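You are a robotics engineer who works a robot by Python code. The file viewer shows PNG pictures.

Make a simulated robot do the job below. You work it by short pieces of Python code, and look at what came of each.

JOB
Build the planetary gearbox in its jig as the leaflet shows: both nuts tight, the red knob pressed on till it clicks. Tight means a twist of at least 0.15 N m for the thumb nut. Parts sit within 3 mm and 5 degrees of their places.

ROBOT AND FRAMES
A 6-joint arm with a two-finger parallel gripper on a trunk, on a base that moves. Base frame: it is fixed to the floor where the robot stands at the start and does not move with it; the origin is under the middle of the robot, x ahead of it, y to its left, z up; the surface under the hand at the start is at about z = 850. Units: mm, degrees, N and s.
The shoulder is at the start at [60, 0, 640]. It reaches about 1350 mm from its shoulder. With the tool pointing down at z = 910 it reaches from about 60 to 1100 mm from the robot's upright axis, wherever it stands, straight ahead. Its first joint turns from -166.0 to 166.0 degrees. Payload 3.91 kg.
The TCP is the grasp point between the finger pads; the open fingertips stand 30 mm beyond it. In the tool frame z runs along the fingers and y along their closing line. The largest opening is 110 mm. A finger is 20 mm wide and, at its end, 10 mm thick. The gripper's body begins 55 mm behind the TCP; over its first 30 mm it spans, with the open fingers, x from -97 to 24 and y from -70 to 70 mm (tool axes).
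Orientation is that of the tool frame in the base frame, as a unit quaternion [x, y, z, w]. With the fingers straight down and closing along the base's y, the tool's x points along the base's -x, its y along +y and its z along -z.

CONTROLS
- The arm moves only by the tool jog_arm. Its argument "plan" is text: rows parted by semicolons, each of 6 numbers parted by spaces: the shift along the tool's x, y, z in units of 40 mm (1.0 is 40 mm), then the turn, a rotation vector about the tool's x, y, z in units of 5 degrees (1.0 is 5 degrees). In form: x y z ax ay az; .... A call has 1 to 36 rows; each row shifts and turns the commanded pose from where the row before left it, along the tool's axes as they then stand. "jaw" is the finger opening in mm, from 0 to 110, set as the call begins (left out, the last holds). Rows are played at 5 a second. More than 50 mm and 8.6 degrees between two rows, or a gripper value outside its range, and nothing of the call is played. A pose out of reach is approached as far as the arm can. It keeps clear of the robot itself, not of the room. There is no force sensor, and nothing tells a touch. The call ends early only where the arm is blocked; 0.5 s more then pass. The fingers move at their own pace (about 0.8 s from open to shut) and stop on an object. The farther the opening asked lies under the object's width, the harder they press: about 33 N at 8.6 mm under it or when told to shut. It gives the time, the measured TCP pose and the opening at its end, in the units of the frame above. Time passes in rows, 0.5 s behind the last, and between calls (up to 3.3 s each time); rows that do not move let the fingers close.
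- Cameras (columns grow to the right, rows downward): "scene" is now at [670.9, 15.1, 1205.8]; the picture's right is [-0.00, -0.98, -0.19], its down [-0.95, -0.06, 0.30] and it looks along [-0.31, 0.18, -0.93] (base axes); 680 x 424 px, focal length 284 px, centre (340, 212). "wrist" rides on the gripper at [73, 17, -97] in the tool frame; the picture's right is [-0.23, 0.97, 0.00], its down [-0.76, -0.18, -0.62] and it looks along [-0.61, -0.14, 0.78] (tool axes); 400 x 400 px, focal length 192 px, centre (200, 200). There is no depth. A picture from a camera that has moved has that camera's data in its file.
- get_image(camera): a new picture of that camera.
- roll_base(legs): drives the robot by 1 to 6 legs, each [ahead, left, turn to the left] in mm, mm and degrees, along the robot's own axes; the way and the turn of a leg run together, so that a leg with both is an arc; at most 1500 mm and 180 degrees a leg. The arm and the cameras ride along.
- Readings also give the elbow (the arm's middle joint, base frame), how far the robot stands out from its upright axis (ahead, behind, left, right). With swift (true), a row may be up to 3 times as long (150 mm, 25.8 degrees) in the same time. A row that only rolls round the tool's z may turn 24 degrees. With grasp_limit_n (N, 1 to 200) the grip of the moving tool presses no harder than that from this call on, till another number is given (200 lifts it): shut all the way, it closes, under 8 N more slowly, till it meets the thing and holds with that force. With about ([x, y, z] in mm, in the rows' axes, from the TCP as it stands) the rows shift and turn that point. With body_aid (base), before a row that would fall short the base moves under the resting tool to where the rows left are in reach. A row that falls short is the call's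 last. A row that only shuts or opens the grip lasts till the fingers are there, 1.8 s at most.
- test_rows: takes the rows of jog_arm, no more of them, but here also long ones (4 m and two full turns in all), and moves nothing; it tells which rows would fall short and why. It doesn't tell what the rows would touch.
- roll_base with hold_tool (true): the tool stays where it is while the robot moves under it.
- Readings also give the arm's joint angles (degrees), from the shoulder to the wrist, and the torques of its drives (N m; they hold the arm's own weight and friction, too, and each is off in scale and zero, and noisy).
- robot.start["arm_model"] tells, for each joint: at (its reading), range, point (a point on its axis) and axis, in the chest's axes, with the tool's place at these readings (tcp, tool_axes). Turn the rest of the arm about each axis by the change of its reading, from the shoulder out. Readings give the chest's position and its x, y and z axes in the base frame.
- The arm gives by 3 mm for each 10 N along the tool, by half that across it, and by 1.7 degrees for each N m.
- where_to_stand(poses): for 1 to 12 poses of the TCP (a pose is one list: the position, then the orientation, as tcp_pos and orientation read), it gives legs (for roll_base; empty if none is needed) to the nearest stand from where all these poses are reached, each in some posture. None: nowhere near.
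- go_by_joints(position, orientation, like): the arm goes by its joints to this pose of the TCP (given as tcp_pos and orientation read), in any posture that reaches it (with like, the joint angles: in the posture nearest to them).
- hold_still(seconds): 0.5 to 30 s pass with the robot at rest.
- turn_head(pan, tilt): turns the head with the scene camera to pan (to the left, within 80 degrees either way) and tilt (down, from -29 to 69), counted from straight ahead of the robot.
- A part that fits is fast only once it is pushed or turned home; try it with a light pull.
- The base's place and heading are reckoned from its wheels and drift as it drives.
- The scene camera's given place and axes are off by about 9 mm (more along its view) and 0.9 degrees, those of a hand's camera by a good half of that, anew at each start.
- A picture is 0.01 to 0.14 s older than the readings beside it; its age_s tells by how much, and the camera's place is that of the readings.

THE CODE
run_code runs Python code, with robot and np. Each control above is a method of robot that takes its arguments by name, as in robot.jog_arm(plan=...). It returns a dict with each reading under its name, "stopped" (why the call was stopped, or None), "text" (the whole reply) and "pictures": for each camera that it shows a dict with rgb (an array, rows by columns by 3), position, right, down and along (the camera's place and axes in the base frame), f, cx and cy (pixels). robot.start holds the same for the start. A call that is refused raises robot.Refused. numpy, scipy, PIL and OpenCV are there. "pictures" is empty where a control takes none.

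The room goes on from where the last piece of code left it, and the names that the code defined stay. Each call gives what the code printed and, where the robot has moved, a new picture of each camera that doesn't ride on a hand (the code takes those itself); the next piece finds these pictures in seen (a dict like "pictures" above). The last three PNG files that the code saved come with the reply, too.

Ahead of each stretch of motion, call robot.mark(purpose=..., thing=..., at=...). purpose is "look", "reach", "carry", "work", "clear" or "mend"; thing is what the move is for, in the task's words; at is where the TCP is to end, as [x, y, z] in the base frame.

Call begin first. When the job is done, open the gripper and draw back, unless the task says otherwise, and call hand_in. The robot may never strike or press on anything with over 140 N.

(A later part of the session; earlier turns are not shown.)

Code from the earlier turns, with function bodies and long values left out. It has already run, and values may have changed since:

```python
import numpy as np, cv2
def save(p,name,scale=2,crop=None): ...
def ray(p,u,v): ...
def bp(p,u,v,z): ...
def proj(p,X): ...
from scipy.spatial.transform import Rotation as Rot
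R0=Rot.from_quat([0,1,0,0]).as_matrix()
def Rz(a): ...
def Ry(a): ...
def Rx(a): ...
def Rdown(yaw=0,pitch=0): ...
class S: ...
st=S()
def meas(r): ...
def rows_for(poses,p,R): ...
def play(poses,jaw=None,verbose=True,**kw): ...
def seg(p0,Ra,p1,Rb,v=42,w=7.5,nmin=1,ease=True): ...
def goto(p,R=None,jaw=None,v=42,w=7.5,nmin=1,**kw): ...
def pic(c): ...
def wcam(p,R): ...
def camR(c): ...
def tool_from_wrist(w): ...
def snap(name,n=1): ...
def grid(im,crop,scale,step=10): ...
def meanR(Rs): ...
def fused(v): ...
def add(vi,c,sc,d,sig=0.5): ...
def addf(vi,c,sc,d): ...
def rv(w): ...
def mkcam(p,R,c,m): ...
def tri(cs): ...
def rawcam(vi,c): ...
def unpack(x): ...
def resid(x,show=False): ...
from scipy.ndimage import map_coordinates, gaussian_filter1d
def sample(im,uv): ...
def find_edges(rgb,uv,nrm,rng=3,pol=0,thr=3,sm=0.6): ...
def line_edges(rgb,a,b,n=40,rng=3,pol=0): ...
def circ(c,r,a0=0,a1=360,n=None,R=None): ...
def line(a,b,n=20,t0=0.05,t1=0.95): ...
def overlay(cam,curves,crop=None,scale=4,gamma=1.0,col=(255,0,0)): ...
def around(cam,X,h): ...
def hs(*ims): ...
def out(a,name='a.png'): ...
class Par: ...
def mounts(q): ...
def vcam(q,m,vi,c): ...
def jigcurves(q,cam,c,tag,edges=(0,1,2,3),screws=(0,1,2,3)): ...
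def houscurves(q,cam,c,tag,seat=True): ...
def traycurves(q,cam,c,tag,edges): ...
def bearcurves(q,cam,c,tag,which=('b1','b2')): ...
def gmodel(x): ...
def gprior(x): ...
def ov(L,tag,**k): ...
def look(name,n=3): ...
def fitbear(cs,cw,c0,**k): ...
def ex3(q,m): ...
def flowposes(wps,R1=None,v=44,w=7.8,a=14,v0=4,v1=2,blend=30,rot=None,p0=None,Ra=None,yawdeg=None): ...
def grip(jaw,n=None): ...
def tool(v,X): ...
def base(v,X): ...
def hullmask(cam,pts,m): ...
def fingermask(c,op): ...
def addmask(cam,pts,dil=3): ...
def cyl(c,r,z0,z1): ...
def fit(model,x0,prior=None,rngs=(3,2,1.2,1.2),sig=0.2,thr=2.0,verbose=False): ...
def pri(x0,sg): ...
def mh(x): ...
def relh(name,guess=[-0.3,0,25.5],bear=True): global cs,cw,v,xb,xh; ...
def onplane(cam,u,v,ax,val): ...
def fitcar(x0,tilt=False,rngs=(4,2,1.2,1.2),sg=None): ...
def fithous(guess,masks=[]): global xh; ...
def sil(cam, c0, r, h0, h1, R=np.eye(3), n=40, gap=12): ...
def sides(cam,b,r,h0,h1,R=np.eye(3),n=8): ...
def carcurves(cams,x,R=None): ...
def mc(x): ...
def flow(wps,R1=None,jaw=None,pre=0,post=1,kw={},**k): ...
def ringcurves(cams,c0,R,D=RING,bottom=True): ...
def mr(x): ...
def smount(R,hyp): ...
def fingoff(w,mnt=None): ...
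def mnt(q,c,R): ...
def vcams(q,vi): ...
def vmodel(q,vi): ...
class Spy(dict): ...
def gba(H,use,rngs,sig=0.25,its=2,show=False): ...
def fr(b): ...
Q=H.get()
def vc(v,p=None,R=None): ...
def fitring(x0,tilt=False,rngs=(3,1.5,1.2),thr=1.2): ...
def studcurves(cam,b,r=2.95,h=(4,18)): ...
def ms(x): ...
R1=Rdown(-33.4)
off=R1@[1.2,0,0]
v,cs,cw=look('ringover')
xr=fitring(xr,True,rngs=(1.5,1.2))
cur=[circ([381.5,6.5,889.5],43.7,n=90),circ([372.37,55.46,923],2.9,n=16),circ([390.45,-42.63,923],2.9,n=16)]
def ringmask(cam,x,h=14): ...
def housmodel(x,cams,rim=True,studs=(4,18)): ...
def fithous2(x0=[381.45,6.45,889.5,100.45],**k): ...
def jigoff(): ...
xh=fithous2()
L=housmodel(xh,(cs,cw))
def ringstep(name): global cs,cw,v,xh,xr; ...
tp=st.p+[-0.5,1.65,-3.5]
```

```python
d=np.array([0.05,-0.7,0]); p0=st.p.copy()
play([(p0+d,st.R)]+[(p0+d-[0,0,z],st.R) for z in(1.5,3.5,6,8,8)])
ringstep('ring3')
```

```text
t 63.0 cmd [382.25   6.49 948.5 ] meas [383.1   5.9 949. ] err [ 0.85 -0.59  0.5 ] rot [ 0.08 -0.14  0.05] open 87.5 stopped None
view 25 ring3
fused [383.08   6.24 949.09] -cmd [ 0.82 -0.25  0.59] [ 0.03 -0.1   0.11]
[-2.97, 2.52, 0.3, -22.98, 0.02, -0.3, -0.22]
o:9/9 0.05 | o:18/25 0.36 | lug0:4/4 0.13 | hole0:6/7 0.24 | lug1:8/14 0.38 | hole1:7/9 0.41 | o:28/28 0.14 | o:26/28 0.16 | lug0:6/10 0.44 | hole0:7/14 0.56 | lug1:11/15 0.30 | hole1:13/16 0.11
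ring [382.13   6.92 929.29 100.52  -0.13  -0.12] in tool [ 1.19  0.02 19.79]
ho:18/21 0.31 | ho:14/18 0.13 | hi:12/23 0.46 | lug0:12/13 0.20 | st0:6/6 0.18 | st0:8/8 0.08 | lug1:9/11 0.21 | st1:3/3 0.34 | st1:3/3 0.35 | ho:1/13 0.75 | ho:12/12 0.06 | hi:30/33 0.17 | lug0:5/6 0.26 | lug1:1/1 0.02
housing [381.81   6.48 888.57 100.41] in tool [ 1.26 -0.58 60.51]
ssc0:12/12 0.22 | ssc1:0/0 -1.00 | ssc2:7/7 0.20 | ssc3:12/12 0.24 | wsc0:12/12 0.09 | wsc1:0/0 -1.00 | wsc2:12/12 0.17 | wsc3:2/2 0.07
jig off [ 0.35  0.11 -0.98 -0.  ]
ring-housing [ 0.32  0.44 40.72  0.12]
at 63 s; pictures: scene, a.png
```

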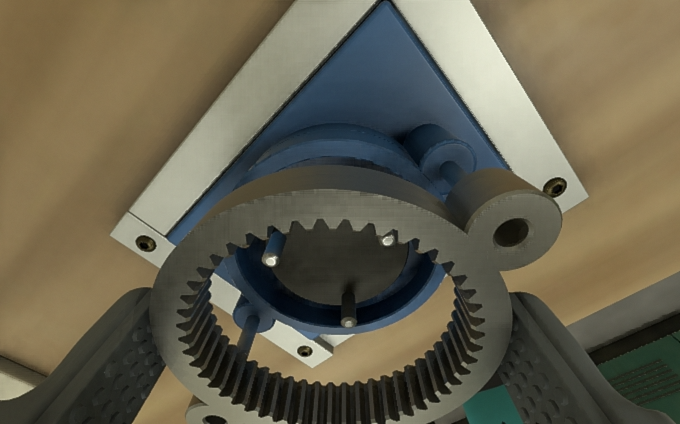

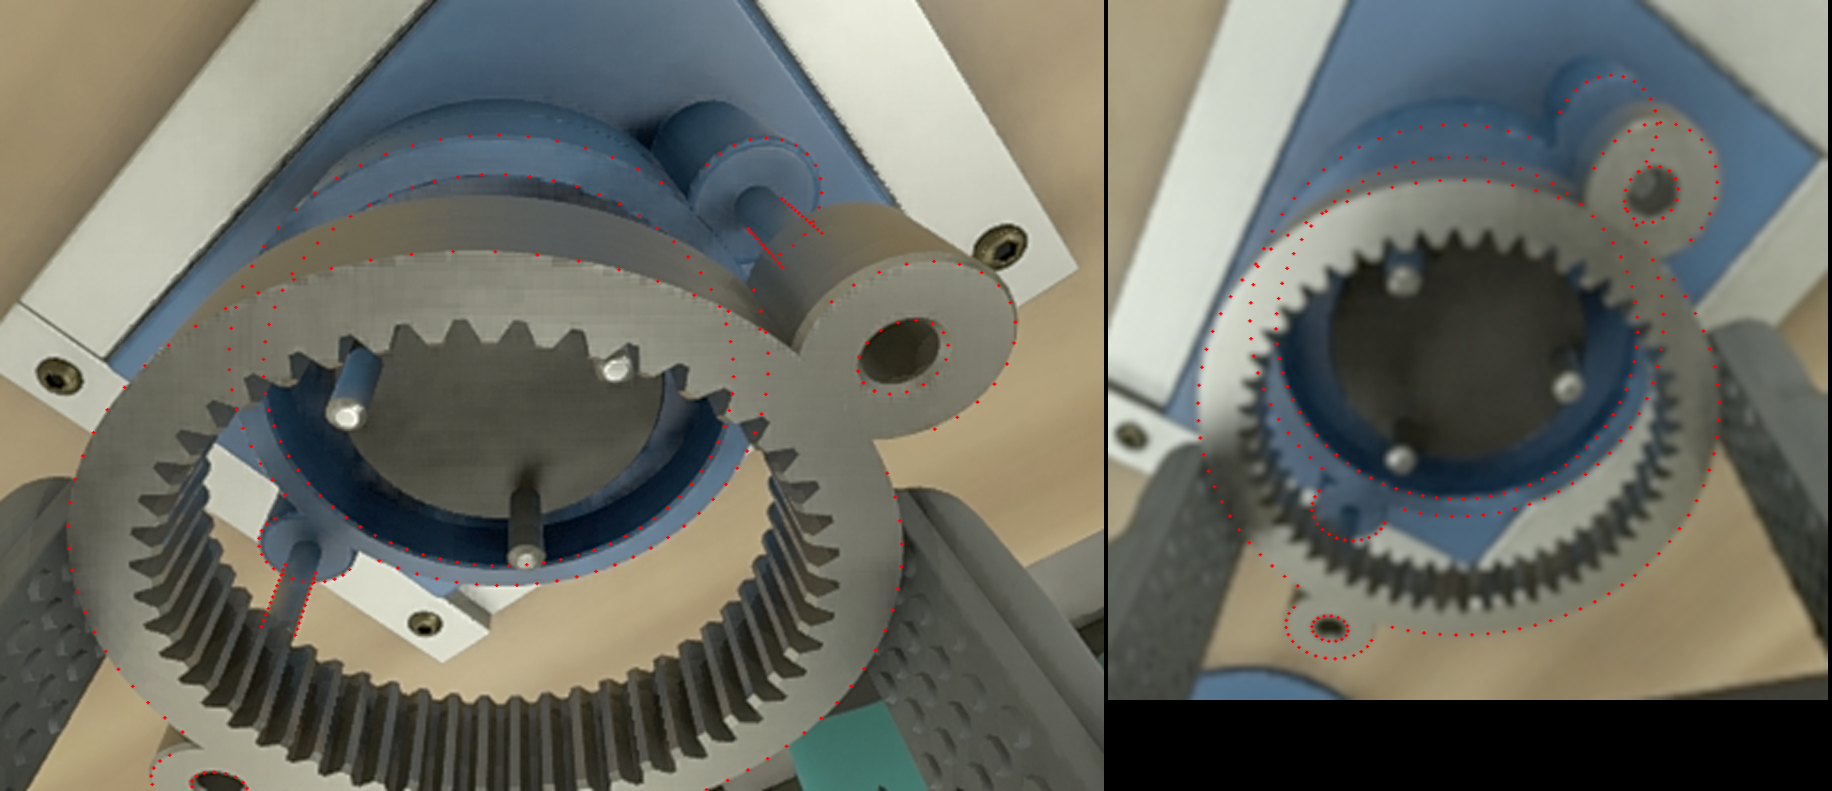

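```python
tp=st.p+[-0.25,-0.3,-27.7]
robot.mark(purpose='carry',thing='ring gear',at=tp.tolist())
flow([st.p+[-0.25,-0.3,-5],tp],v=6,a=3,v0=3,v1=1.5,blend=1)
v,cs,cw=look('ring4'); print(st.last['joint torques'])
xr=fitring(np.r_[base(v,[1.2,0,19.8]),100.45],True,rngs=(3,1.5,1.2))
for c in(cs,cw): ringmask(c,xr)
jo=jigoff(); print('ring - housing',xr[:3]-jo[:3]-Q['hous'][:3])
out(hs(overlay(cs,[],(120,80,600,424),scale=2.3,gamma=.7),overlay(cw,[],(110,65,290,240),scale=4,gamma=.7)),'a.png')
```

```text
t 64.6 cmd [382.     6.19 920.8 ] meas [382.3   6.5 924.5] err [0.3  0.31 3.7 ] rot [-0.03 -0.11  0.05] open 87.5 stopped None
view 26 ring4
fused [382.49   6.2  924.02] -cmd [0.49 0.01 3.22] [ 0.02 -0.12  0.09]
[-3.14, 3.14, 0.23, -20.22, -0.14, -0.01, -0.11]
o:9/9 0.07 | o:21/26 0.25 | lug0:3/4 0.14 | hole0:5/7 0.29 | lug1:13/14 0.16 | hole1:8/8 0.23 | o:28/28 0.14 | o:25/28 0.19 | lug0:3/9 0.90 | hole0:4/11 0.75 | lug1:12/14 0.23 | hole1:15/16 0.23
ring [381.59   6.88 904.24 100.53  -0.02   0.07] in tool [ 1.16  0.05 19.78]
ssc0:8/9 0.20 | ssc1:0/0 -1.00 | ssc2:8/12 0.33 | ssc3:0/0 -1.00 | wsc0:12/12 0.13 | wsc1:12/12 0.11 | wsc2:9/9 0.12 | wsc3:0/0 -1.00
jig off [ 0.34  0.54  0.05 -0.03]
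ring - housing [-0.27 -0.16 14.66]
at 65 s; pictures: scene, a.png
```

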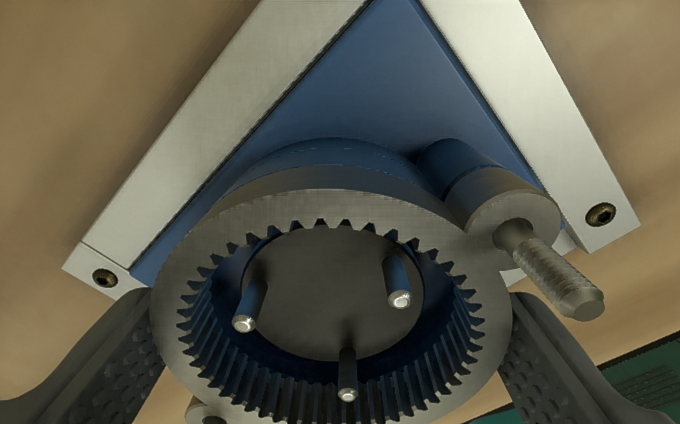

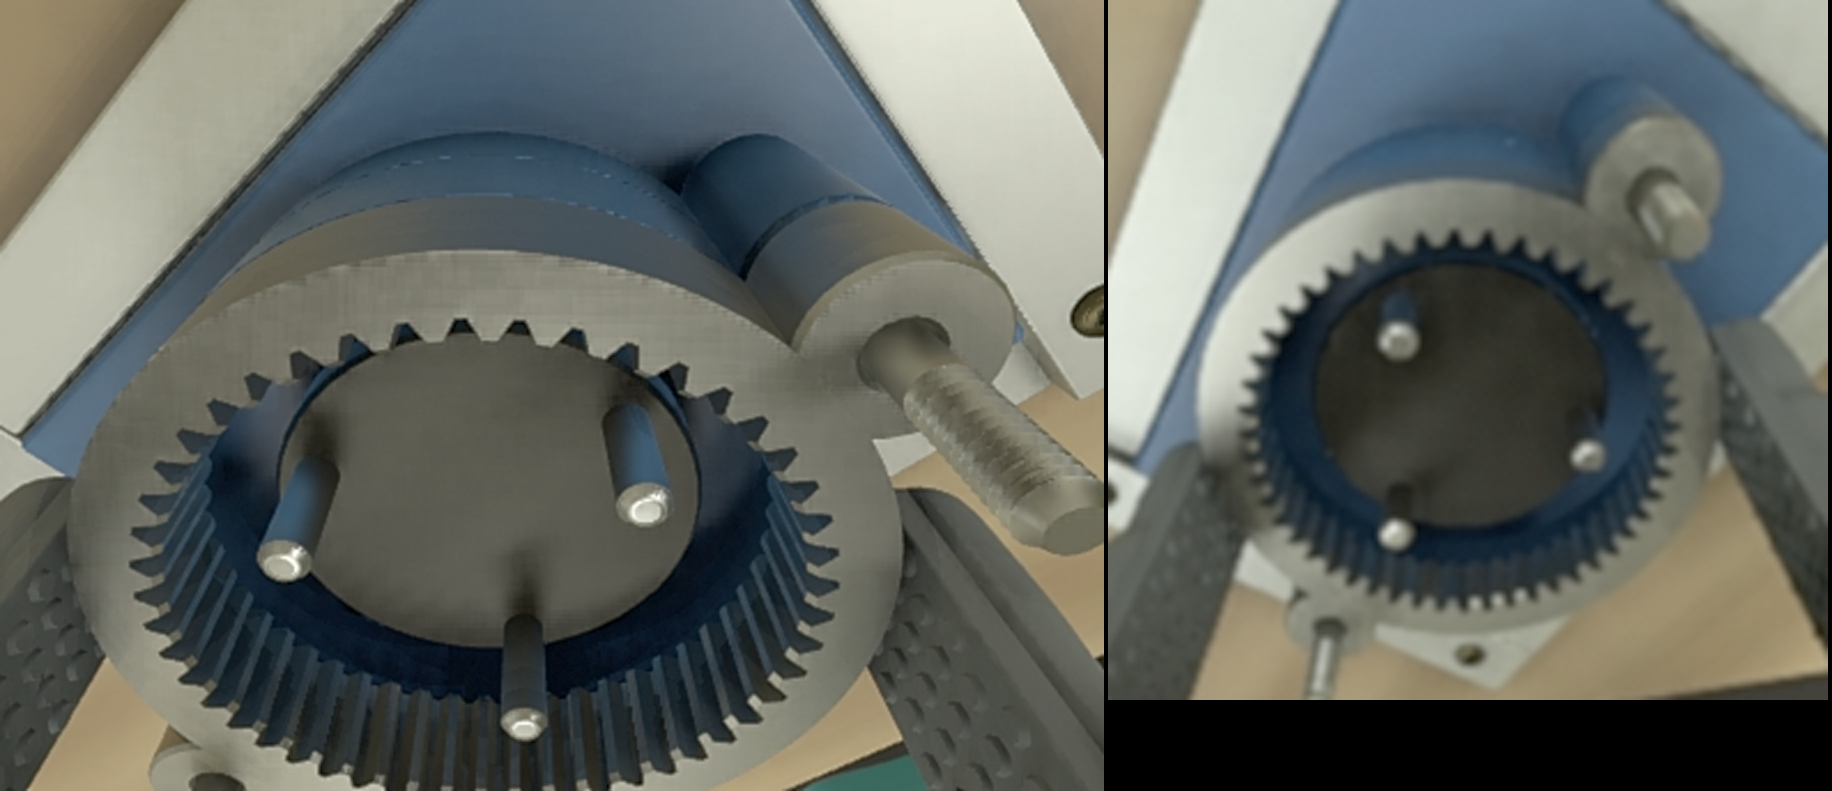

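```python
def rect(cam,c,half,ppm=10,R=np.eye(3),gamma=1.0):
    n=int(2*half*ppm); g=(np.arange(n)+0.5)/ppm-half
    Y,X=np.meshgrid(-g,-g); Pn=np.stack([X,Y,0*X],-1)@R.T+np.asarray(c)[:3]
    uv=(proj(cam,Pn)-0.5).astype(np.float32); a=cv2.remap(np.ascontiguousarray(cam['rgb']),uv[...,0],uv[...,1],cv2.INTER_CUBIC)
    return (255*(a/255.)**gamma).astype(np.uint8)   # x up, y left
def phase(cam,c,r,N,a0=0,a1=360,ch=None):
    a=np.radians(np.arange(a0,a1,0.25)); pts=np.asarray(c)[:3]+r*np.stack([np.cos(a),np.sin(a),0*a],1)
    s=sample(cam['rgb'].astype(float),proj(cam,pts)); s=s.mean(1) if ch is None else s@ch
    s=s-gaussian_filter1d(s,360/N*4*0.8,mode='nearest'); w=np.hanning(len(s)) if a1-a0<360 else 1
    z=(s*w*np.exp(1j*N*a)).sum()/np.sum(w*np.ones(len(s))); return (np.degrees(np.angle(z))/N)%(360/N),abs(z)
for N in(46,47,48,49,50): print(N,phase(cs,xr,36.3,N,-130,60),phase(cw,xr,36.3,N))
for a0 in range(-130,100,40): print(a0,phase(cs,xr,36.3,48,a0,a0+60))
s3,w3=vcams(Q,3)[:2]
for N in(17,18,19): print(N,phase(s3,Q['g1'],13.6,N))
out(hs(rect(cs,xr,50,9,gamma=.7),rect(s3,Q['g1'],18,25)),'a.png')
xc4=fitcar(np.r_[xr[:2],887.5,39.4],False,rngs=(3,1.5,1.2))
pt=[tri([(cs,120+a/2.3,80+b/2.3),(cw,110+(c_-1108)/4,65+d_/4)]) for a,b,c_,d_ in((285,567,1588,456),(645,511,1395,535),(523,727,1399,341))]; print(np.array(pt)-xr[:3])
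```

```text
46 (np.float64(4.613315466302861), np.float64(12.952559630552683)) (np.float64(3.5769785949594186), np.float64(3.196658971455287))
47 (np.float64(3.6697735116310795), np.float64(19.667573745165512)) (np.float64(6.702080307521699), np.float64(3.2997153033231226))
48 (np.float64(2.7843657661415766), np.float64(22.429724398952214)) (np.float64(2.8303051851870964), np.float64(15.104072049591691))
49 (np.float64(1.9177935188152133), np.float64(19.32586698646336)) (np.float64(6.708181868163913), np.float64(1.4780004207848294))
50 (np.float64(1.0277111807090498), np.float64(12.704622827933806)) (np.float64(2.2323552873691677), np.float64(2.7237261591278714))
-130 (np.float64(2.8139737624725423), np.float64(17.547366867016688))
-90 (np.float64(2.7811388825279675), np.float64(27.08718166041477))
-50 (np.float64(2.7575829666402623), np.float64(22.676506020649555))
-10 (np.float64(2.92407783116399), np.float64(14.06679158820852))
30 (np.float64(3.0681838926628555), np.float64(25.747826520216307))
70 (np.float64(3.071774711143954), np.float64(35.06501756438237))
17 (np.float64(9.4712680955698), np.float64(8.618120264613736))
18 (np.float64(14.647890336717314), np.float64(32.775755386359855))
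19 (np.float64(1.3595298958145918), np.float64(6.606647363872243))
sil:27/30 0.10 | sil:0/0 -1.00 | top:0/0 -1.00 | pin0:7/7 0.09 | pin0:8/8 0.20 | pin1:3/6 0.34 | pin1:4/4 0.12 | pin2:8/8 0.09 | pin2:8/8 0.11 | sil:33/37 0.25 | sil:1/3 0.78
carrier [381.66   6.88 887.83  39.48   0.01  -0.01] in tool [ 1.12  0.06 36.19]
[[ 17.12  14.34  -1.36]
 [  3.75 -21.97  -1.34]
 [-20.63   8.1   -1.37]]
at 65 s; pictures: a.png
```

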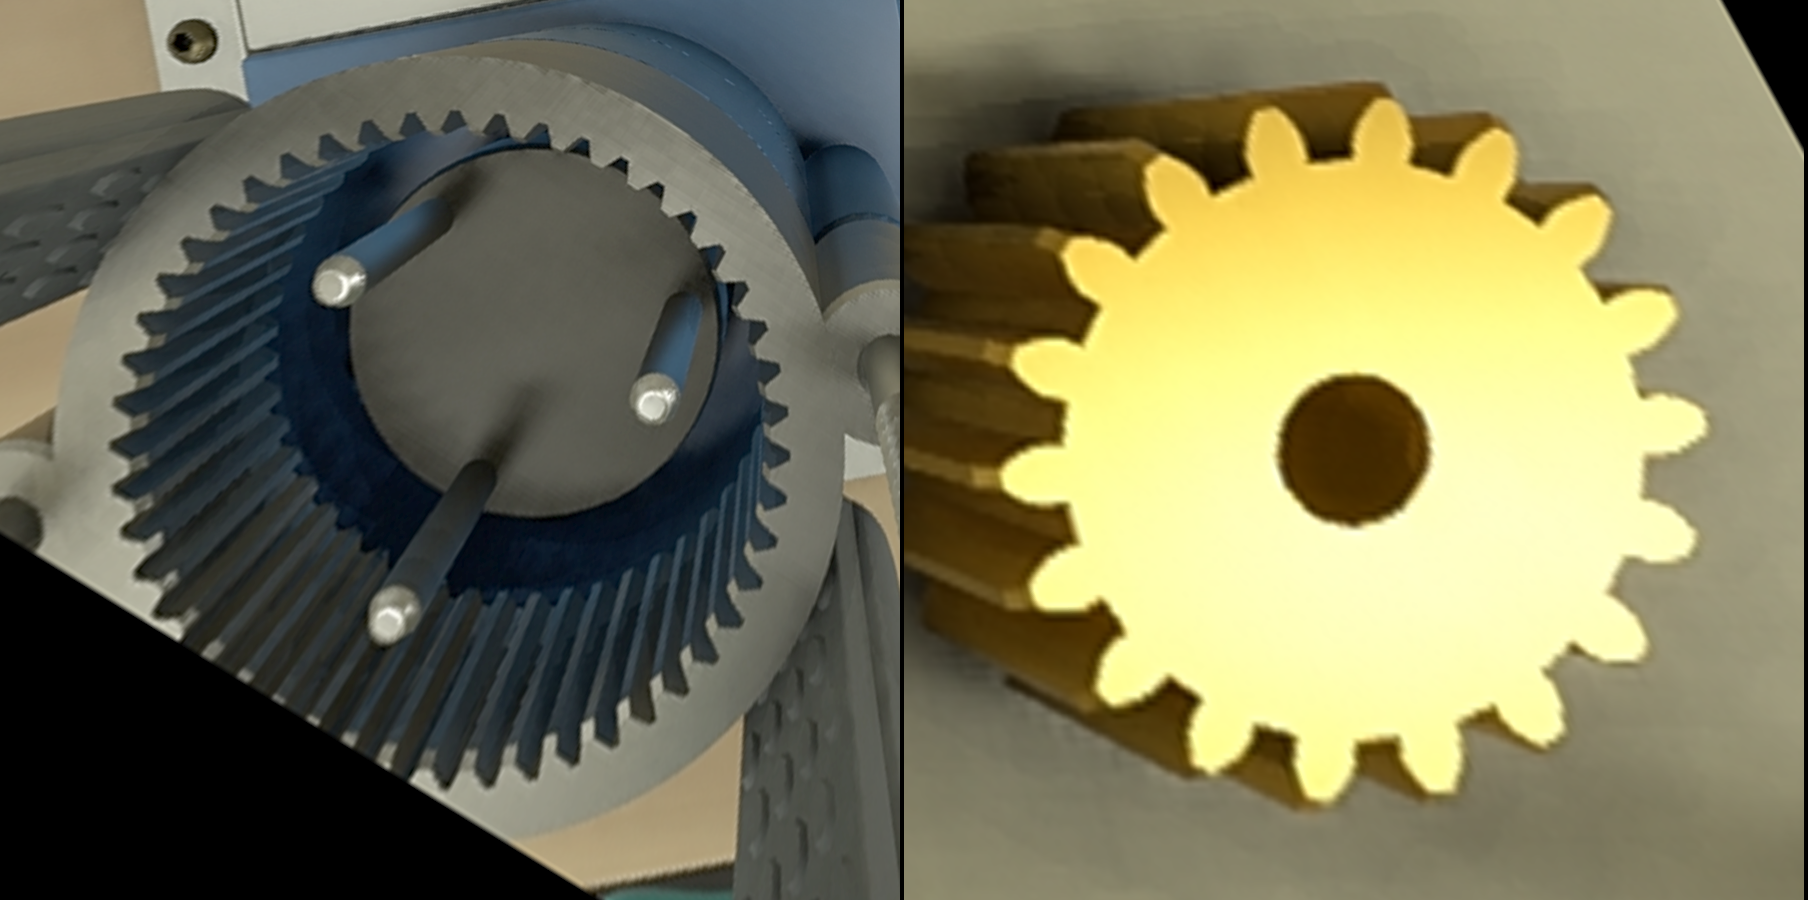

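```python
for n in('g1','g2','g3'): print(n,[phase(vcams(Q,vi)[0],Q[n],13.0,18) for vi in(2,13)])
robot.mark(purpose='clear',thing='ring gear',at=(st.p+[0,0,45]).tolist())
flow([st.p+[0,0,45]],jaw=97,pre=2,post=0,v=25,a=10,v0=3,v1=10)
g=Q['g1']; tp=np.array([g[0]-0.3,g[1],919.])
robot.mark(purpose='reach',thing='planet gear',at=[g[0],g[1],899])
flow([[400,70,985],[tp[0],tp[1],975],tp],Rdown(-25.3),jaw=40,blend=[30,45],v0=10)
v,cs,cw=look('g1')
def gearcurves(cams,x,D,R=None,hole=True):
    c0=np.array(x[:3]); R=Rz(x[3]) if R is None else R; L=[]; N=D['N']
    for cam in cams:
        if hole: L.append((cam,circ(c0,D['hr'] if cam['f']>250 else D['hrw'],n=20,R=R),0,'hole'))
        if cam['f']>250:
            P_=[];T_=[]
            for k in range(N):
                Rk=R@Rz(360/N*k)
                for s in(1,-1):
                    p_,t_=line([D['r0'],s*D['w0'],0],[D['r1'],s*D['w1'],0],2,0.2,0.8); P_.append(c0+p_@Rk.T); T_.append(t_@Rk.T)
            L.append((cam,(np.vstack(P_),np.vstack(T_)),0,'flank'))
            pr_=[circ(c0,D['rr'],360/N*(k+.42),360/N*(k+.58),2,R) for k in range(N)]
            L.append((cam,(np.vstack([p[0] for p in pr_]),np.vstack([p[1] for p in pr_])),0,'root'))
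    return L
PL=dict(N=18,hr=3.0,hrw=2.6,r0=12.5,w0=1.12,r1=13.7,w1=0.7,rr=11.65)
def fitgear(x0,D=PL,tilt=False,rngs=(3,1.5,1.0),ph=True,hole=True):
    x0=np.r_[x0[:4],0,0]
    if hole:
        x0[:3]=fit(lambda x:[(c,circ(x,r,n=20),0,'h') for c,r in((cs,D['hr']),(cw,D['hrw']))],x0[:3],pri(x0[:3],[3,3,3]),rngs=(5,3,1.5))
    if ph: x0[3]=phase(cs,x0,(D['r0']+D['r1'])/2,D['N'])[0]
    def mk(x): return gearcurves((cs,cw),x,D,rv([x[4],x[5],0])@Rz(x[3]),hole)
    x=fit(mk,x0,pri(x0,[9,9,9,9]+[2 if tilt else .02]*2),rngs=rngs[1:],verbose=True,thr=1.5); fitgear.cur=[c[1] for c in mk(x) if c[0] is cs]
    print('gear',x,'in tool',tool(v,x[:3])); return x
def showgear(x,extra=[],h=75): out(hs(overlay(cs,fitgear.cur+extra,around(cs,x[:3],h),scale=6,gamma=.8),overlay(cw,fitgear.cur[:1]+extra,around(cw,x[:3],45),scale=8,gamma=.8)),'a.png')
xg1=fitgear(np.r_[g,0],tilt=True); showgear(xg1)
def hyaw(R): return Rot.from_matrix(R@R0.T).as_euler('ZYX',degrees=True)[0]
```

```text
g1 [(np.float64(14.849159920450987), np.float64(9.061001939739254)), (np.float64(14.748897268086), np.float64(16.534905310953796))]
g2 [(np.float64(12.361134351635197), np.float64(33.80271522396282)), (np.float64(12.428935927365105), np.float64(29.370096306079464))]
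g3 [(np.float64(13.452310150595547), np.float64(20.434246139941216)), (np.float64(13.548302343728508), np.float64(15.468784525743883))]
t 66.5 cmd [382.     6.19 965.8 ] meas [380.2   4.8 965.9] err [-1.8  -1.39  0.1 ] rot [-0.03 -0.11  0.05] open 96.5 stopped None
t 70.0 cmd [495.36 355.68 919.  ] meas [494.3 356.6 919.4] err [-1.06  0.92  0.4 ] rot [-0.3  -0.29  0.23] open 39.5 stopped None
view 27 g1
fused [495.12 356.25 919.63] -cmd [-0.25  0.57  0.63] [-0.25 -0.19  0.22]
hole:20/20 0.05 | flank:72/72 0.21 | root:36/36 0.14 | hole:14/20 0.23
gear [495.83 355.24 874.61  14.99   0.04  -0.07] in tool [-0.85 -0.49 45.02]
at 70 s; pictures: scene, a.png
```

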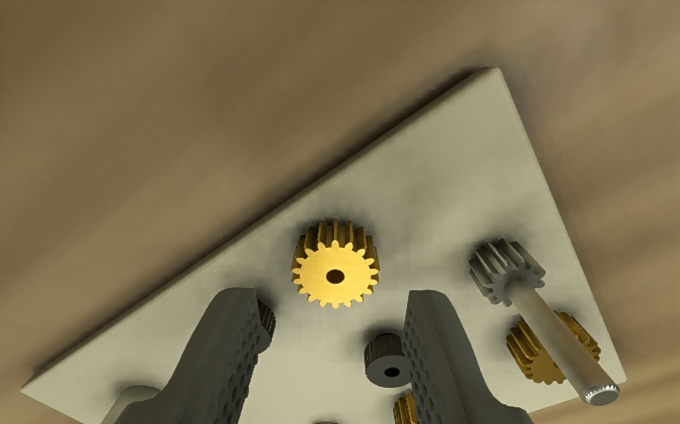

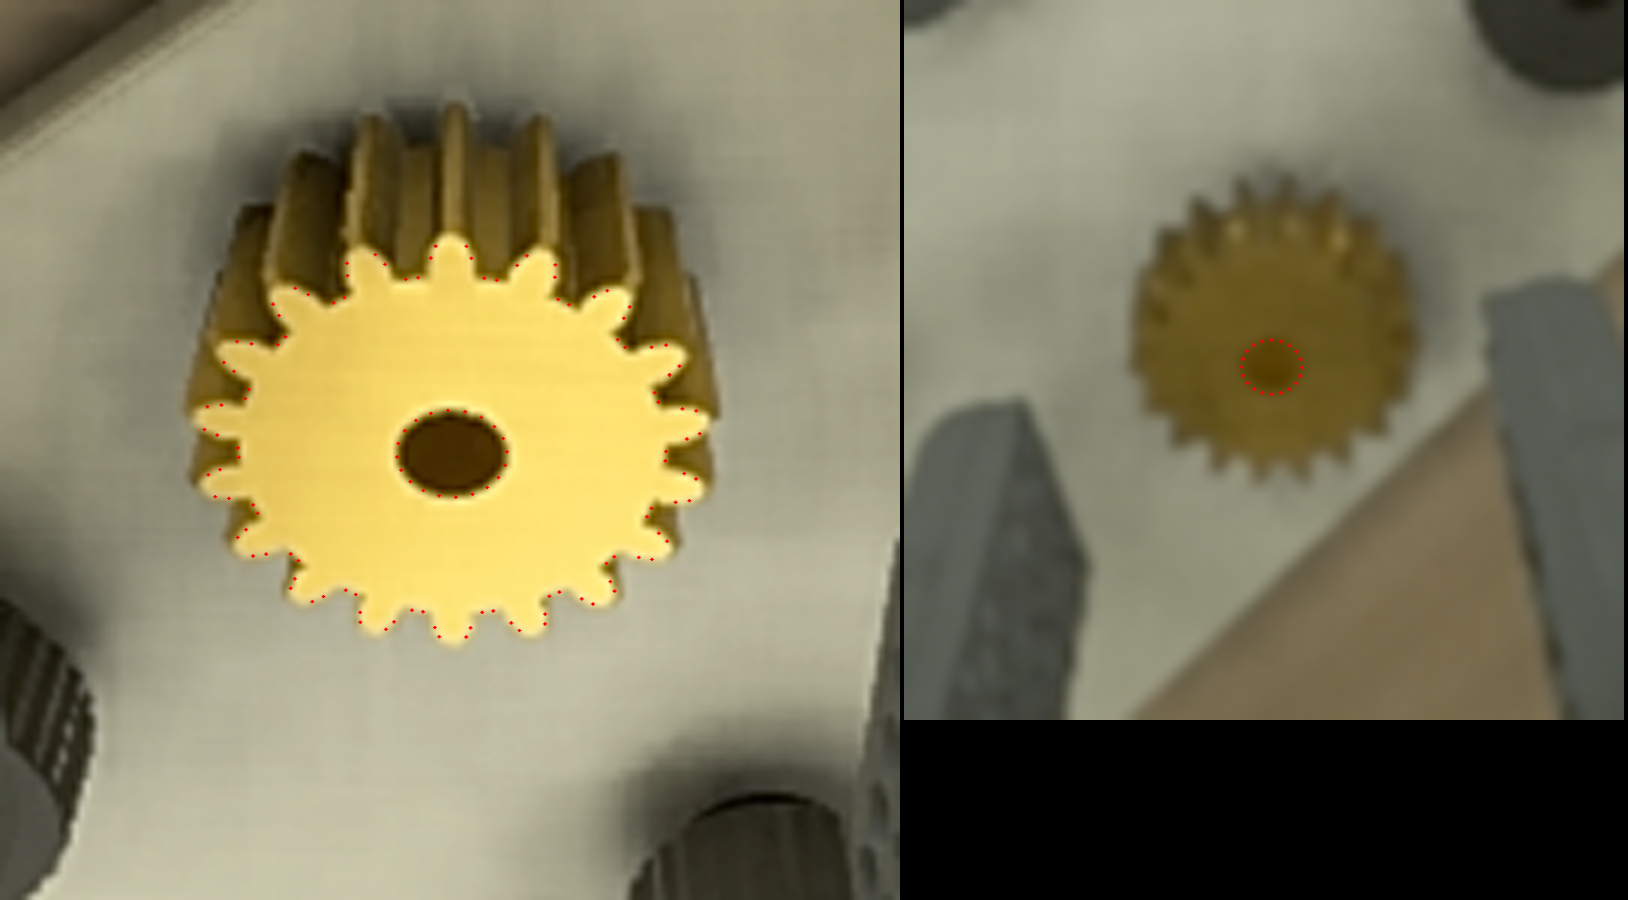

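```python
def pickgear(xg,name,depth=24.3):
    global v,cs,cw
    tp=st.p+(xg[:3]-v['p'])+[0,0,depth]
    robot.mark(purpose='reach',thing='planet gear',at=tp.tolist())
    flow([tp],v=10,a=6,post=0)
    grip(0)
    v,cs,cw=look(name)
    x=fitgear(np.r_[base(v,[0,0,depth]),0],tilt=True); showgear(x); return x
xg=pickgear(xg1,'g1held'); gt=tool(v,xg[:3]); gph=(xg[3]-hyaw(v['R'])+10)%20-10; print(gt,gph)
```

```text
t 71.0 cmd [496.08 354.67 898.28] meas [495.8 355.8 899. ] err [-0.28  1.13  0.72] rot [-0.3  -0.29  0.23] open 39.5 stopped None
t 71.6 cmd [496.08 354.67 898.28] meas [495.3 356.4 898.5] err [-0.78  1.73  0.22] rot [-0.3  -0.29  0.23] open 28.5 stopped None
view 28 g1held
fused [495.63 355.86 898.53] -cmd [-0.44  1.19  0.24] [-0.28 -0.13  0.2 ]
hole:20/20 0.10 | flank:48/56 0.24 | root:36/36 0.09 | hole:14/20 0.24
gear [494.93 356.07 874.    14.74   0.08   0.13] in tool [ 0.83 -0.03 24.52]
[ 0.83 -0.03 24.52] -0.1572151385547116
at 72 s; pictures: scene, a.png
```

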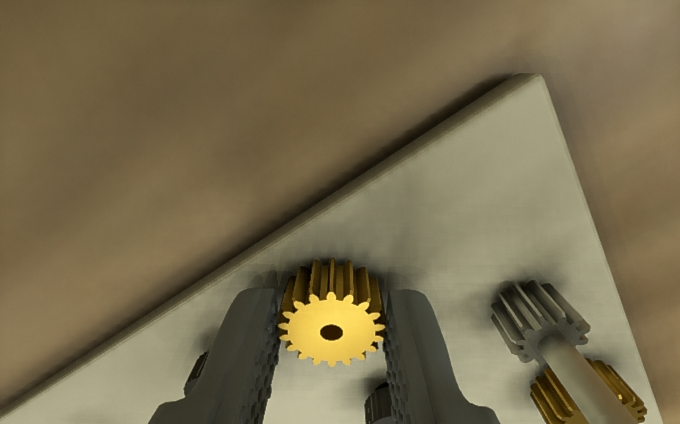

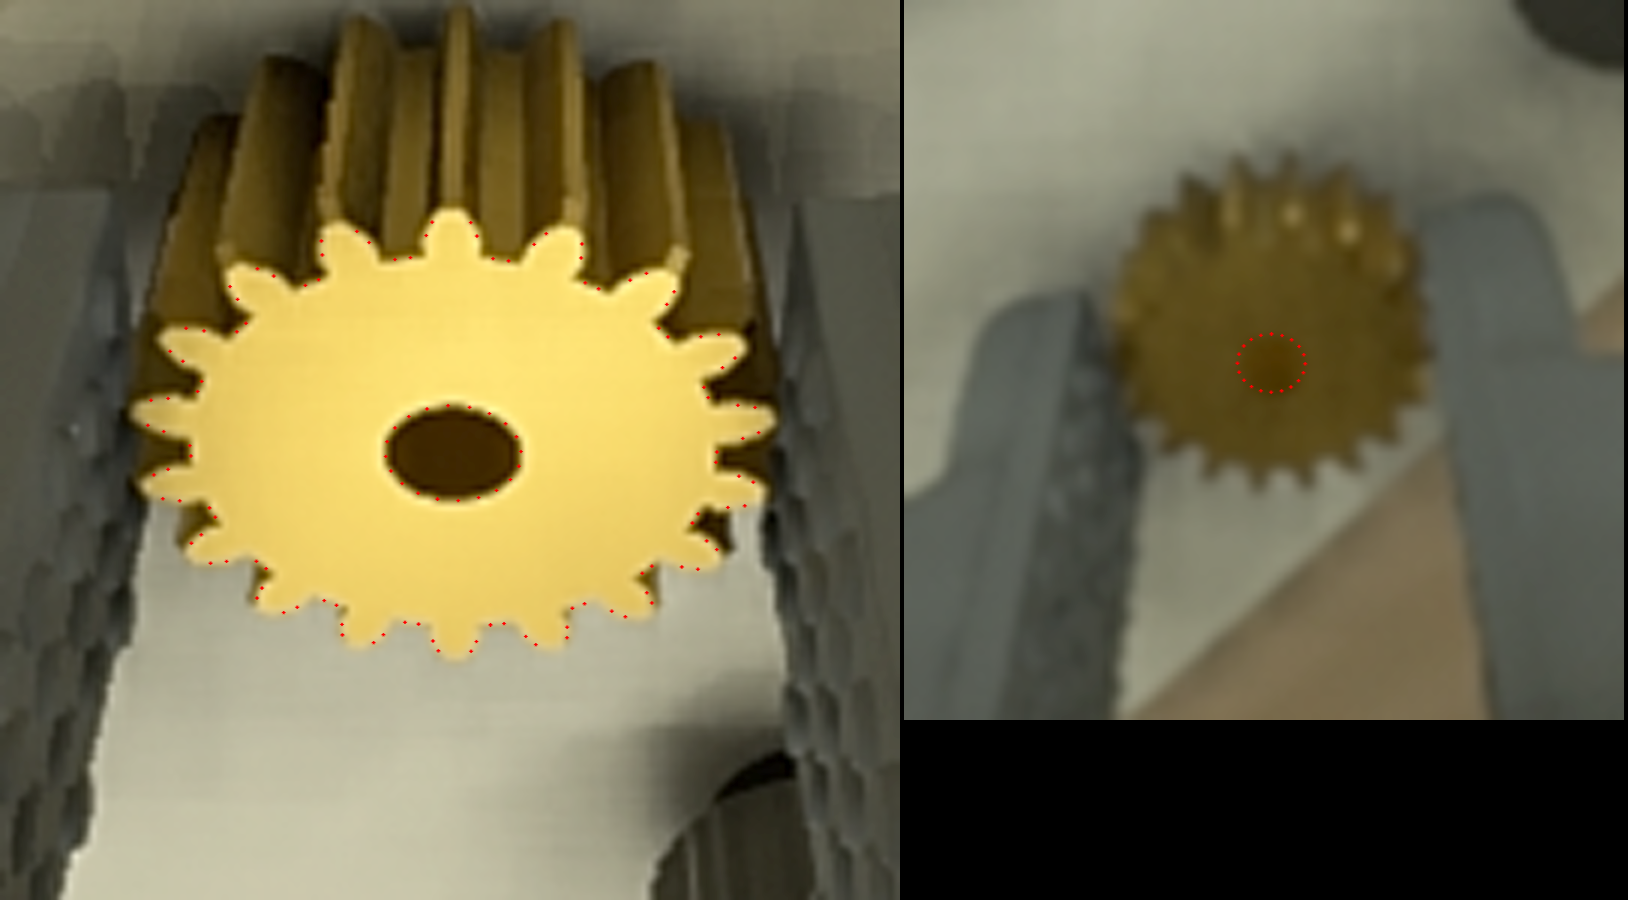

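```python
CEN=np.array([381.45,6.5]); ZR=904.2
def needphase(theta,ringph=2.95):
    dl=(ringph-theta+3.75)%7.5-3.75; return (theta+dl*48/18+10)%20
def carrygear(k,yaw0,gt,gph,theta0=39.48):
    th=theta0+120*k; ph=needphase(th); yaw=yaw0+((ph-gph-yaw0+10)%20-10); R1=Rdown(yaw-0.1); off=R1@gt
    pin=CEN+22.5*np.array([np.cos(np.radians(th)),np.sin(np.radians(th))])
    tp=np.array([pin[0]-off[0],pin[1]-off[1],ZR+3+14+gt[2]-0.8]); print('yaw',yaw,tp)
    robot.mark(purpose='carry',thing='planet gear',at=[tp[0],tp[1],935])
    flow([[st.p[0],st.p[1],978],[tp[0],tp[1],982],tp],R1,blend=[35,22],a=10,v0=3,rot=(50,30),post=2)
def gearstep(name,k,gt,car0=39.48):
    global v,cs,cw,xg,xr,xc4
    v,cs,cw=look(name); print(st.last['joint torques'])
    xg=fitgear(np.r_[base(v,gt),0],tilt=True)
    for c in(cs,cw):
        addmask(c,cyl(xg,15,xg[2],xg[2]-14))
        for b in([372.37,55.46],[390.45,-42.63]): addmask(c,cyl(b,3.3,ZR+2,924))
    xr=fitring(np.r_[CEN,ZR,100.5],False,rngs=(5,3,1.5,1.2)); jigoff()
    for c in(cs,cw): ringmask(c,xr,0.1)
    x0=np.r_[xr[:2],xr[2]-16.4,car0]
    def mk(x): return [l for l in carcurves((cs,cw),x) if l[3]!='top']
    xc4=fit(mk,x0,pri(x0,[.15,.15,.15,3]),rngs=(4,2,1.2),verbose=True,thr=1.2); print('carrier',xc4)
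    th=xc4[3]+120*k; pin=xc4[:2]+22.5*np.array([np.cos(np.radians(th)),np.sin(np.radians(th))])
    Rg=rv([xg[4],xg[5],0]); bot=xg[:3]-14*Rg[:,2]
    dph=(needphase(th,xr[3]%7.5)-xg[3]+10)%20-10
    print('pin-gear',pin-bot[:2],'bottom over ring',bot[2]-xr[2],'dphase',dph)
    cur=fitgear.cur+fitring.cur+[l[1] for l in mk(xc4) if l[0] is cs]
    out(hs(overlay(cs,cur,(130,110,550,424),scale=2.8,gamma=.7),overlay(cw,fitring.cur+[l[1] for l in mk(xc4) if l[0] is cw],(110,55,290,240),scale=4,gamma=.7)),'a.png')
    return np.r_[pin-bot[:2],bot[2]-xr[2]],dph
carrygear(2,-48,gt,gph)
d,dph=gearstep('g1over',2,gt)
```

```text
yaw -47.77611819477869 [385.73 -16.29 944.92]
t 75.8 cmd [385.73 -16.29 944.92] meas [385.6 -16.6 945.2] err [-0.13 -0.31  0.28] rot [0.05 0.1  0.23] open 28.5 stopped None
view 29 g1over
fused [385.87 -16.65 945.18] -cmd [ 0.14 -0.36  0.26] [0.08 0.13 0.21]
[-2.53, 1.73, 0.28, -22.17, 0.34, -0.18, -0.17]
hole:20/20 0.09 | flank:48/58 0.31 | root:35/36 0.12 | hole:20/20 0.15
gear [385.35 -16.13 920.81  12.27   0.63   0.39] in tool [ 0.67 -0.03 24.37]
o:16/16 0.11 | o:28/28 0.10 | lug0:0/0 -1.00 | hole0:0/0 -1.00 | lug1:9/14 0.32 | hole1:4/7 0.43 | o:28/29 0.24 | o:23/23 0.10 | lug0:16/16 0.12 | hole0:0/0 -1.00 | lug1:2/2 0.10 | hole1:0/0 -1.00
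ring [381.26   7.23 904.09 100.4    0.02   0.02] in tool [20.65 12.69 41.14]
ssc0:10/12 0.24 | ssc1:9/10 0.16 | ssc2:12/12 0.10 | ssc3:1/3 0.94 | wsc0:10/12 0.19 | wsc1:0/0 -1.00 | wsc2:12/12 0.21 | wsc3:0/0 -1.00
jig off [-0.04  0.82 -0.12  0.02]
sil:2/2 0.10 | sil:0/0 -1.00 | pin0:0/0 -1.00 | pin0:0/0 -1.00 | pin1:0/0 -1.00 | pin1:0/0 -1.00 | pin2:0/0 -1.00 | pin2:0/0 -1.00 | sil:20/21 0.27 | sil:19/20 0.14
carrier [381.6    7.16 887.43  39.48]
pin-gear [0.05 0.95] bottom over ring 2.727762742397431 dphase -0.3337284033232688
at 76 s; pictures: scene, a.png
```

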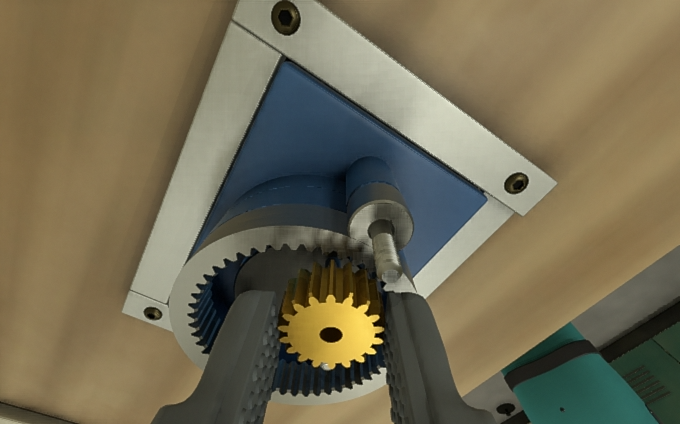

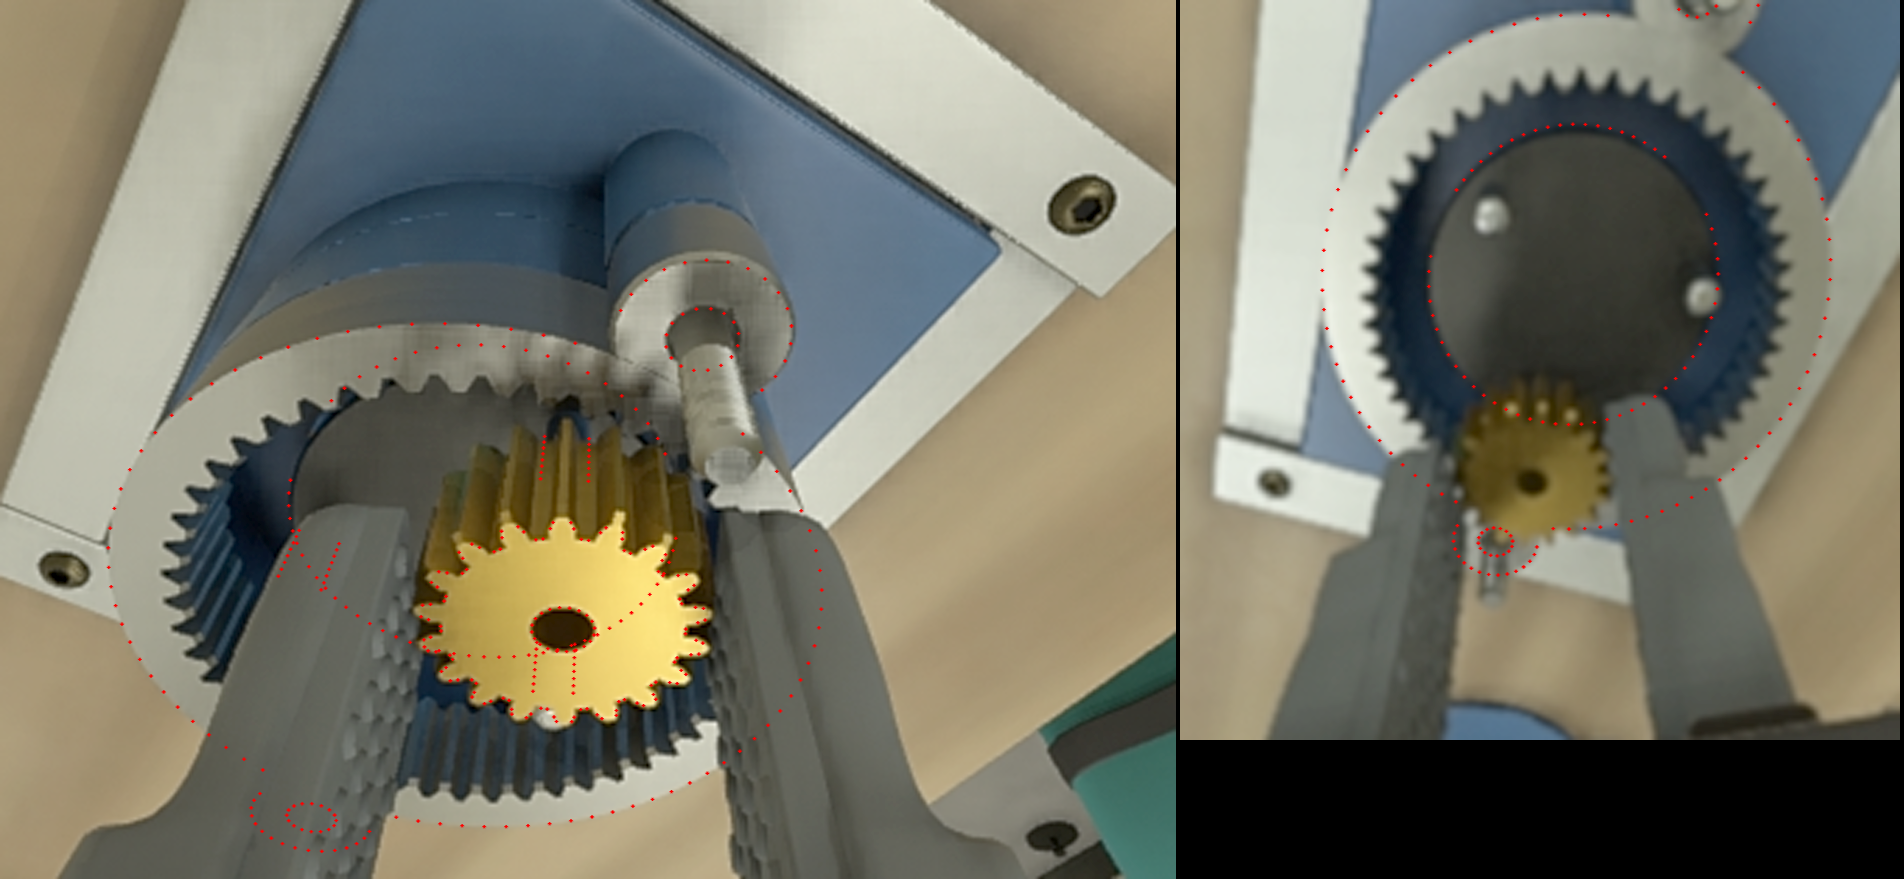

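```python
for u,v_ in((187.75,109),(240.25,129)):
    X=bp(cw,u,v_,xr[2]-1.6)-xc4[:3]; print(X,np.degrees(np.arctan2(X[1],X[0])))
p0=st.p.copy(); dd=np.array([0.0,0.8,0]); Rn=Rz(dph)@st.R
play([(p0+dd-[0,0,z],Rn) for z in(0.5,1.5,2.5,4,6,8.5,10.4,10.4)])
d,dph=gearstep('g1in',2,gt)
```

```text
[-21.06   8.24  15.06] 158.62373072563932
[16.81 14.29 15.06] 40.379498856307855
t 77.5 cmd [385.73 -15.49 934.52] meas [386.3 -16.4 935.9] err [ 0.57 -0.91  1.38] rot [ 0.04  0.36 -0.05] open 28.5 stopped None
view 30 g1in
fused [386.46 -15.73 935.92] -cmd [ 0.73 -0.24  1.4 ] [ 0.08  0.28 -0.01]
[-1.63, 2.69, -0.74, -22.62, 0.21, -0.61, -0.18]
hole:20/20 0.09 | flank:47/57 0.31 | root:36/36 0.12 | hole:20/20 0.12
gear [385.88 -15.24 911.57  11.58   0.62   0.57] in tool [ 0.65 -0.04 24.35]
o:0/4 0.69 | o:25/26 0.10 | lug0:0/0 -1.00 | hole0:0/0 -1.00 | lug1:10/16 0.37 | hole1:5/7 0.35 | o:23/29 0.19 | o:25/25 0.19 | lug0:14/16 0.15 | hole0:0/0 -1.00 | lug1:4/4 0.32 | hole1:3/3 0.07
ring [381.87   6.29 903.55 100.37   0.03   0.01] in tool [19.34 11.34 32.42]
ssc0:8/11 0.18 | ssc1:7/7 0.10 | ssc2:12/12 0.17 | ssc3:2/3 0.44 | wsc0:12/12 0.29 | wsc1:0/0 -1.00 | wsc2:12/12 0.20 | wsc3:0/0 -1.00
jig off [ 0.36 -0.22 -0.51 -0.04]
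sil:1/2 0.49 | sil:0/0 -1.00 | pin0:0/0 -1.00 | pin0:0/0 -1.00 | pin1:2/2 0.16 | pin1:0/2 0.63 | pin2:0/0 -1.00 | pin2:0/0 -1.00 | sil:17/21 0.37 | sil:20/20 0.10
carrier [382.07   6.55 887.06  40.08]
pin-gear [ 0.27 -0.51] bottom over ring -5.981074709330642 dphase -0.731213611328462
at 77 s; pictures: scene, a.png
```

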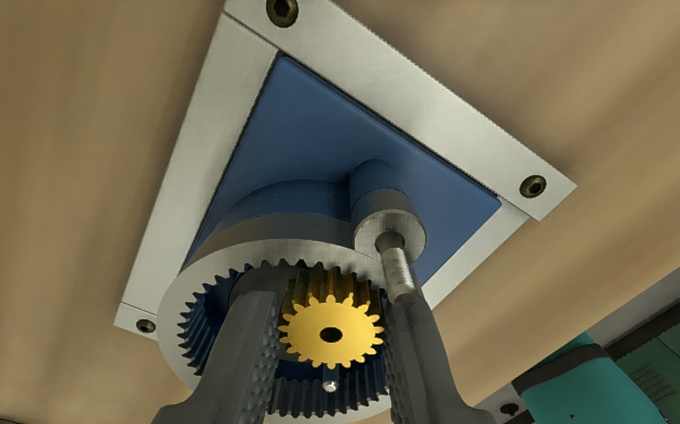

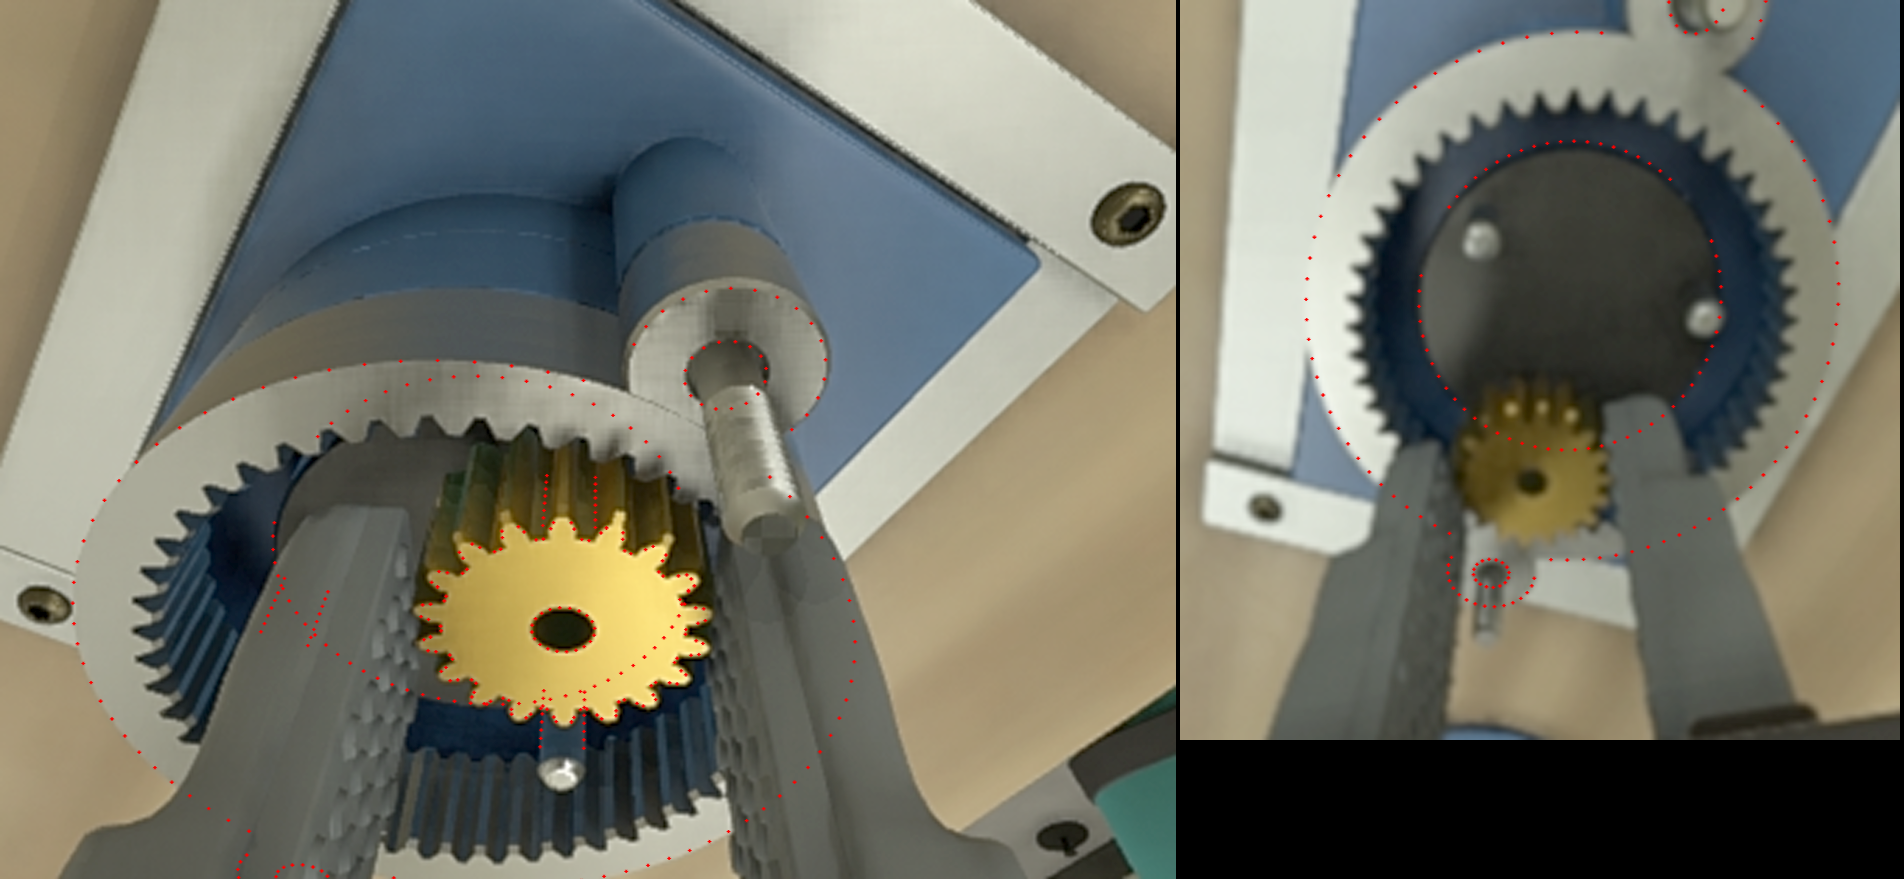

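```python
def pinpos(k,th0): 
    th=np.radians(th0+120*k); return CEN+22.5*np.array([np.cos(th),np.sin(th)])
def releasegear(k,dz,placed,th0,name):
    global v,cs,cw,xr
    if dz>0.3: play([(st.p-[0,0,dz],st.R)])
    robot.mark(purpose='clear',thing='planet gear',at=(st.p+[0,0,35]).tolist())
    flow([st.p+[0,0,35]],jaw=36,pre=2,post=0,v=22,a=10,v0=3,v1=8)
    return checkplanets(placed,th0,name)
def checkplanets(placed,th0,name=None):
    global v,cs,cw,xr
    if name: v,cs,cw=look(name)
    else: cs,cw=vc(v)
    for c in(cs,cw):
        for b in([372.37,55.46],[390.45,-42.63]): addmask(c,cyl(b,3.3,ZR+2,924))
    xr=fitring(np.r_[CEN,ZR,100.5],False,rngs=(5,3,1.5,1.2)); cur=[]; o=[]
    for j in placed:
        x=fitgear(np.r_[pinpos(j,th0)-CEN+xr[:2],xr[2]-1.85,0],rngs=(3,3,1.5,1),hole=False); cur+=fitgear.cur; e=x[:3]-xr[:3]; th=np.degrees(np.arctan2(e[1],e[0]))%360
        print(' planet',j,'rel',e,'r %.2f'%np.hypot(*e[:2]),'theta %.2f'%(th-120*j),'phase %.2f need %.2f'%(x[3],needphase(th,xr[3]%7.5))); o.append((th-120*j,x))
    out(hs(overlay(cs,cur+fitring.cur,around(cs,xr[:3],150),scale=3.5,gamma=.7),overlay(cw,fitring.cur,around(cw,xr[:3],80),scale=5,gamma=.7)),'a.png'); return o
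o=releasegear(2,1.8,[2],39.8,'g1rel')
```

```text
t 78.0 cmd [385.73 -15.49 932.72] meas [386.4 -16.4 934. ] err [ 0.67 -0.91  1.28] rot [-0.    0.    0.05] open 28.5 stopped None
t 79.7 cmd [385.73 -15.49 967.72] meas [386.  -15.5 970.2] err [ 0.27 -0.01  2.48] rot [-0.    0.    0.05] open 35.5 stopped None
view 31 g1rel
fused [385.85 -15.21 969.86] -cmd [0.12 0.28 2.14] [-0.01  0.08  0.04]
o:26/27 0.10 | o:28/28 0.10 | lug0:3/4 0.39 | hole0:0/0 -1.00 | lug1:13/13 0.19 | hole1:6/7 0.28 | o:30/34 0.37 | o:23/28 0.25 | lug0:14/16 0.44 | hole0:0/0 -1.00 | lug1:6/10 0.41 | hole1:0/0 -1.00
ring [381.68   6.49 905.4  100.66   0.    -0.  ] in tool [18.89 11.44 64.46]
flank:68/72 0.23 | root:35/36 0.14
gear [385.92 -15.54 904.2   11.14  -0.    -0.  ] in tool [-0.35 -0.09 65.66]
 planet 2 rel [  4.23 -22.02  -1.2 ] r 22.43 theta 40.88 phase 11.14 need 10.30
at 80 s; pictures: scene, a.png
```

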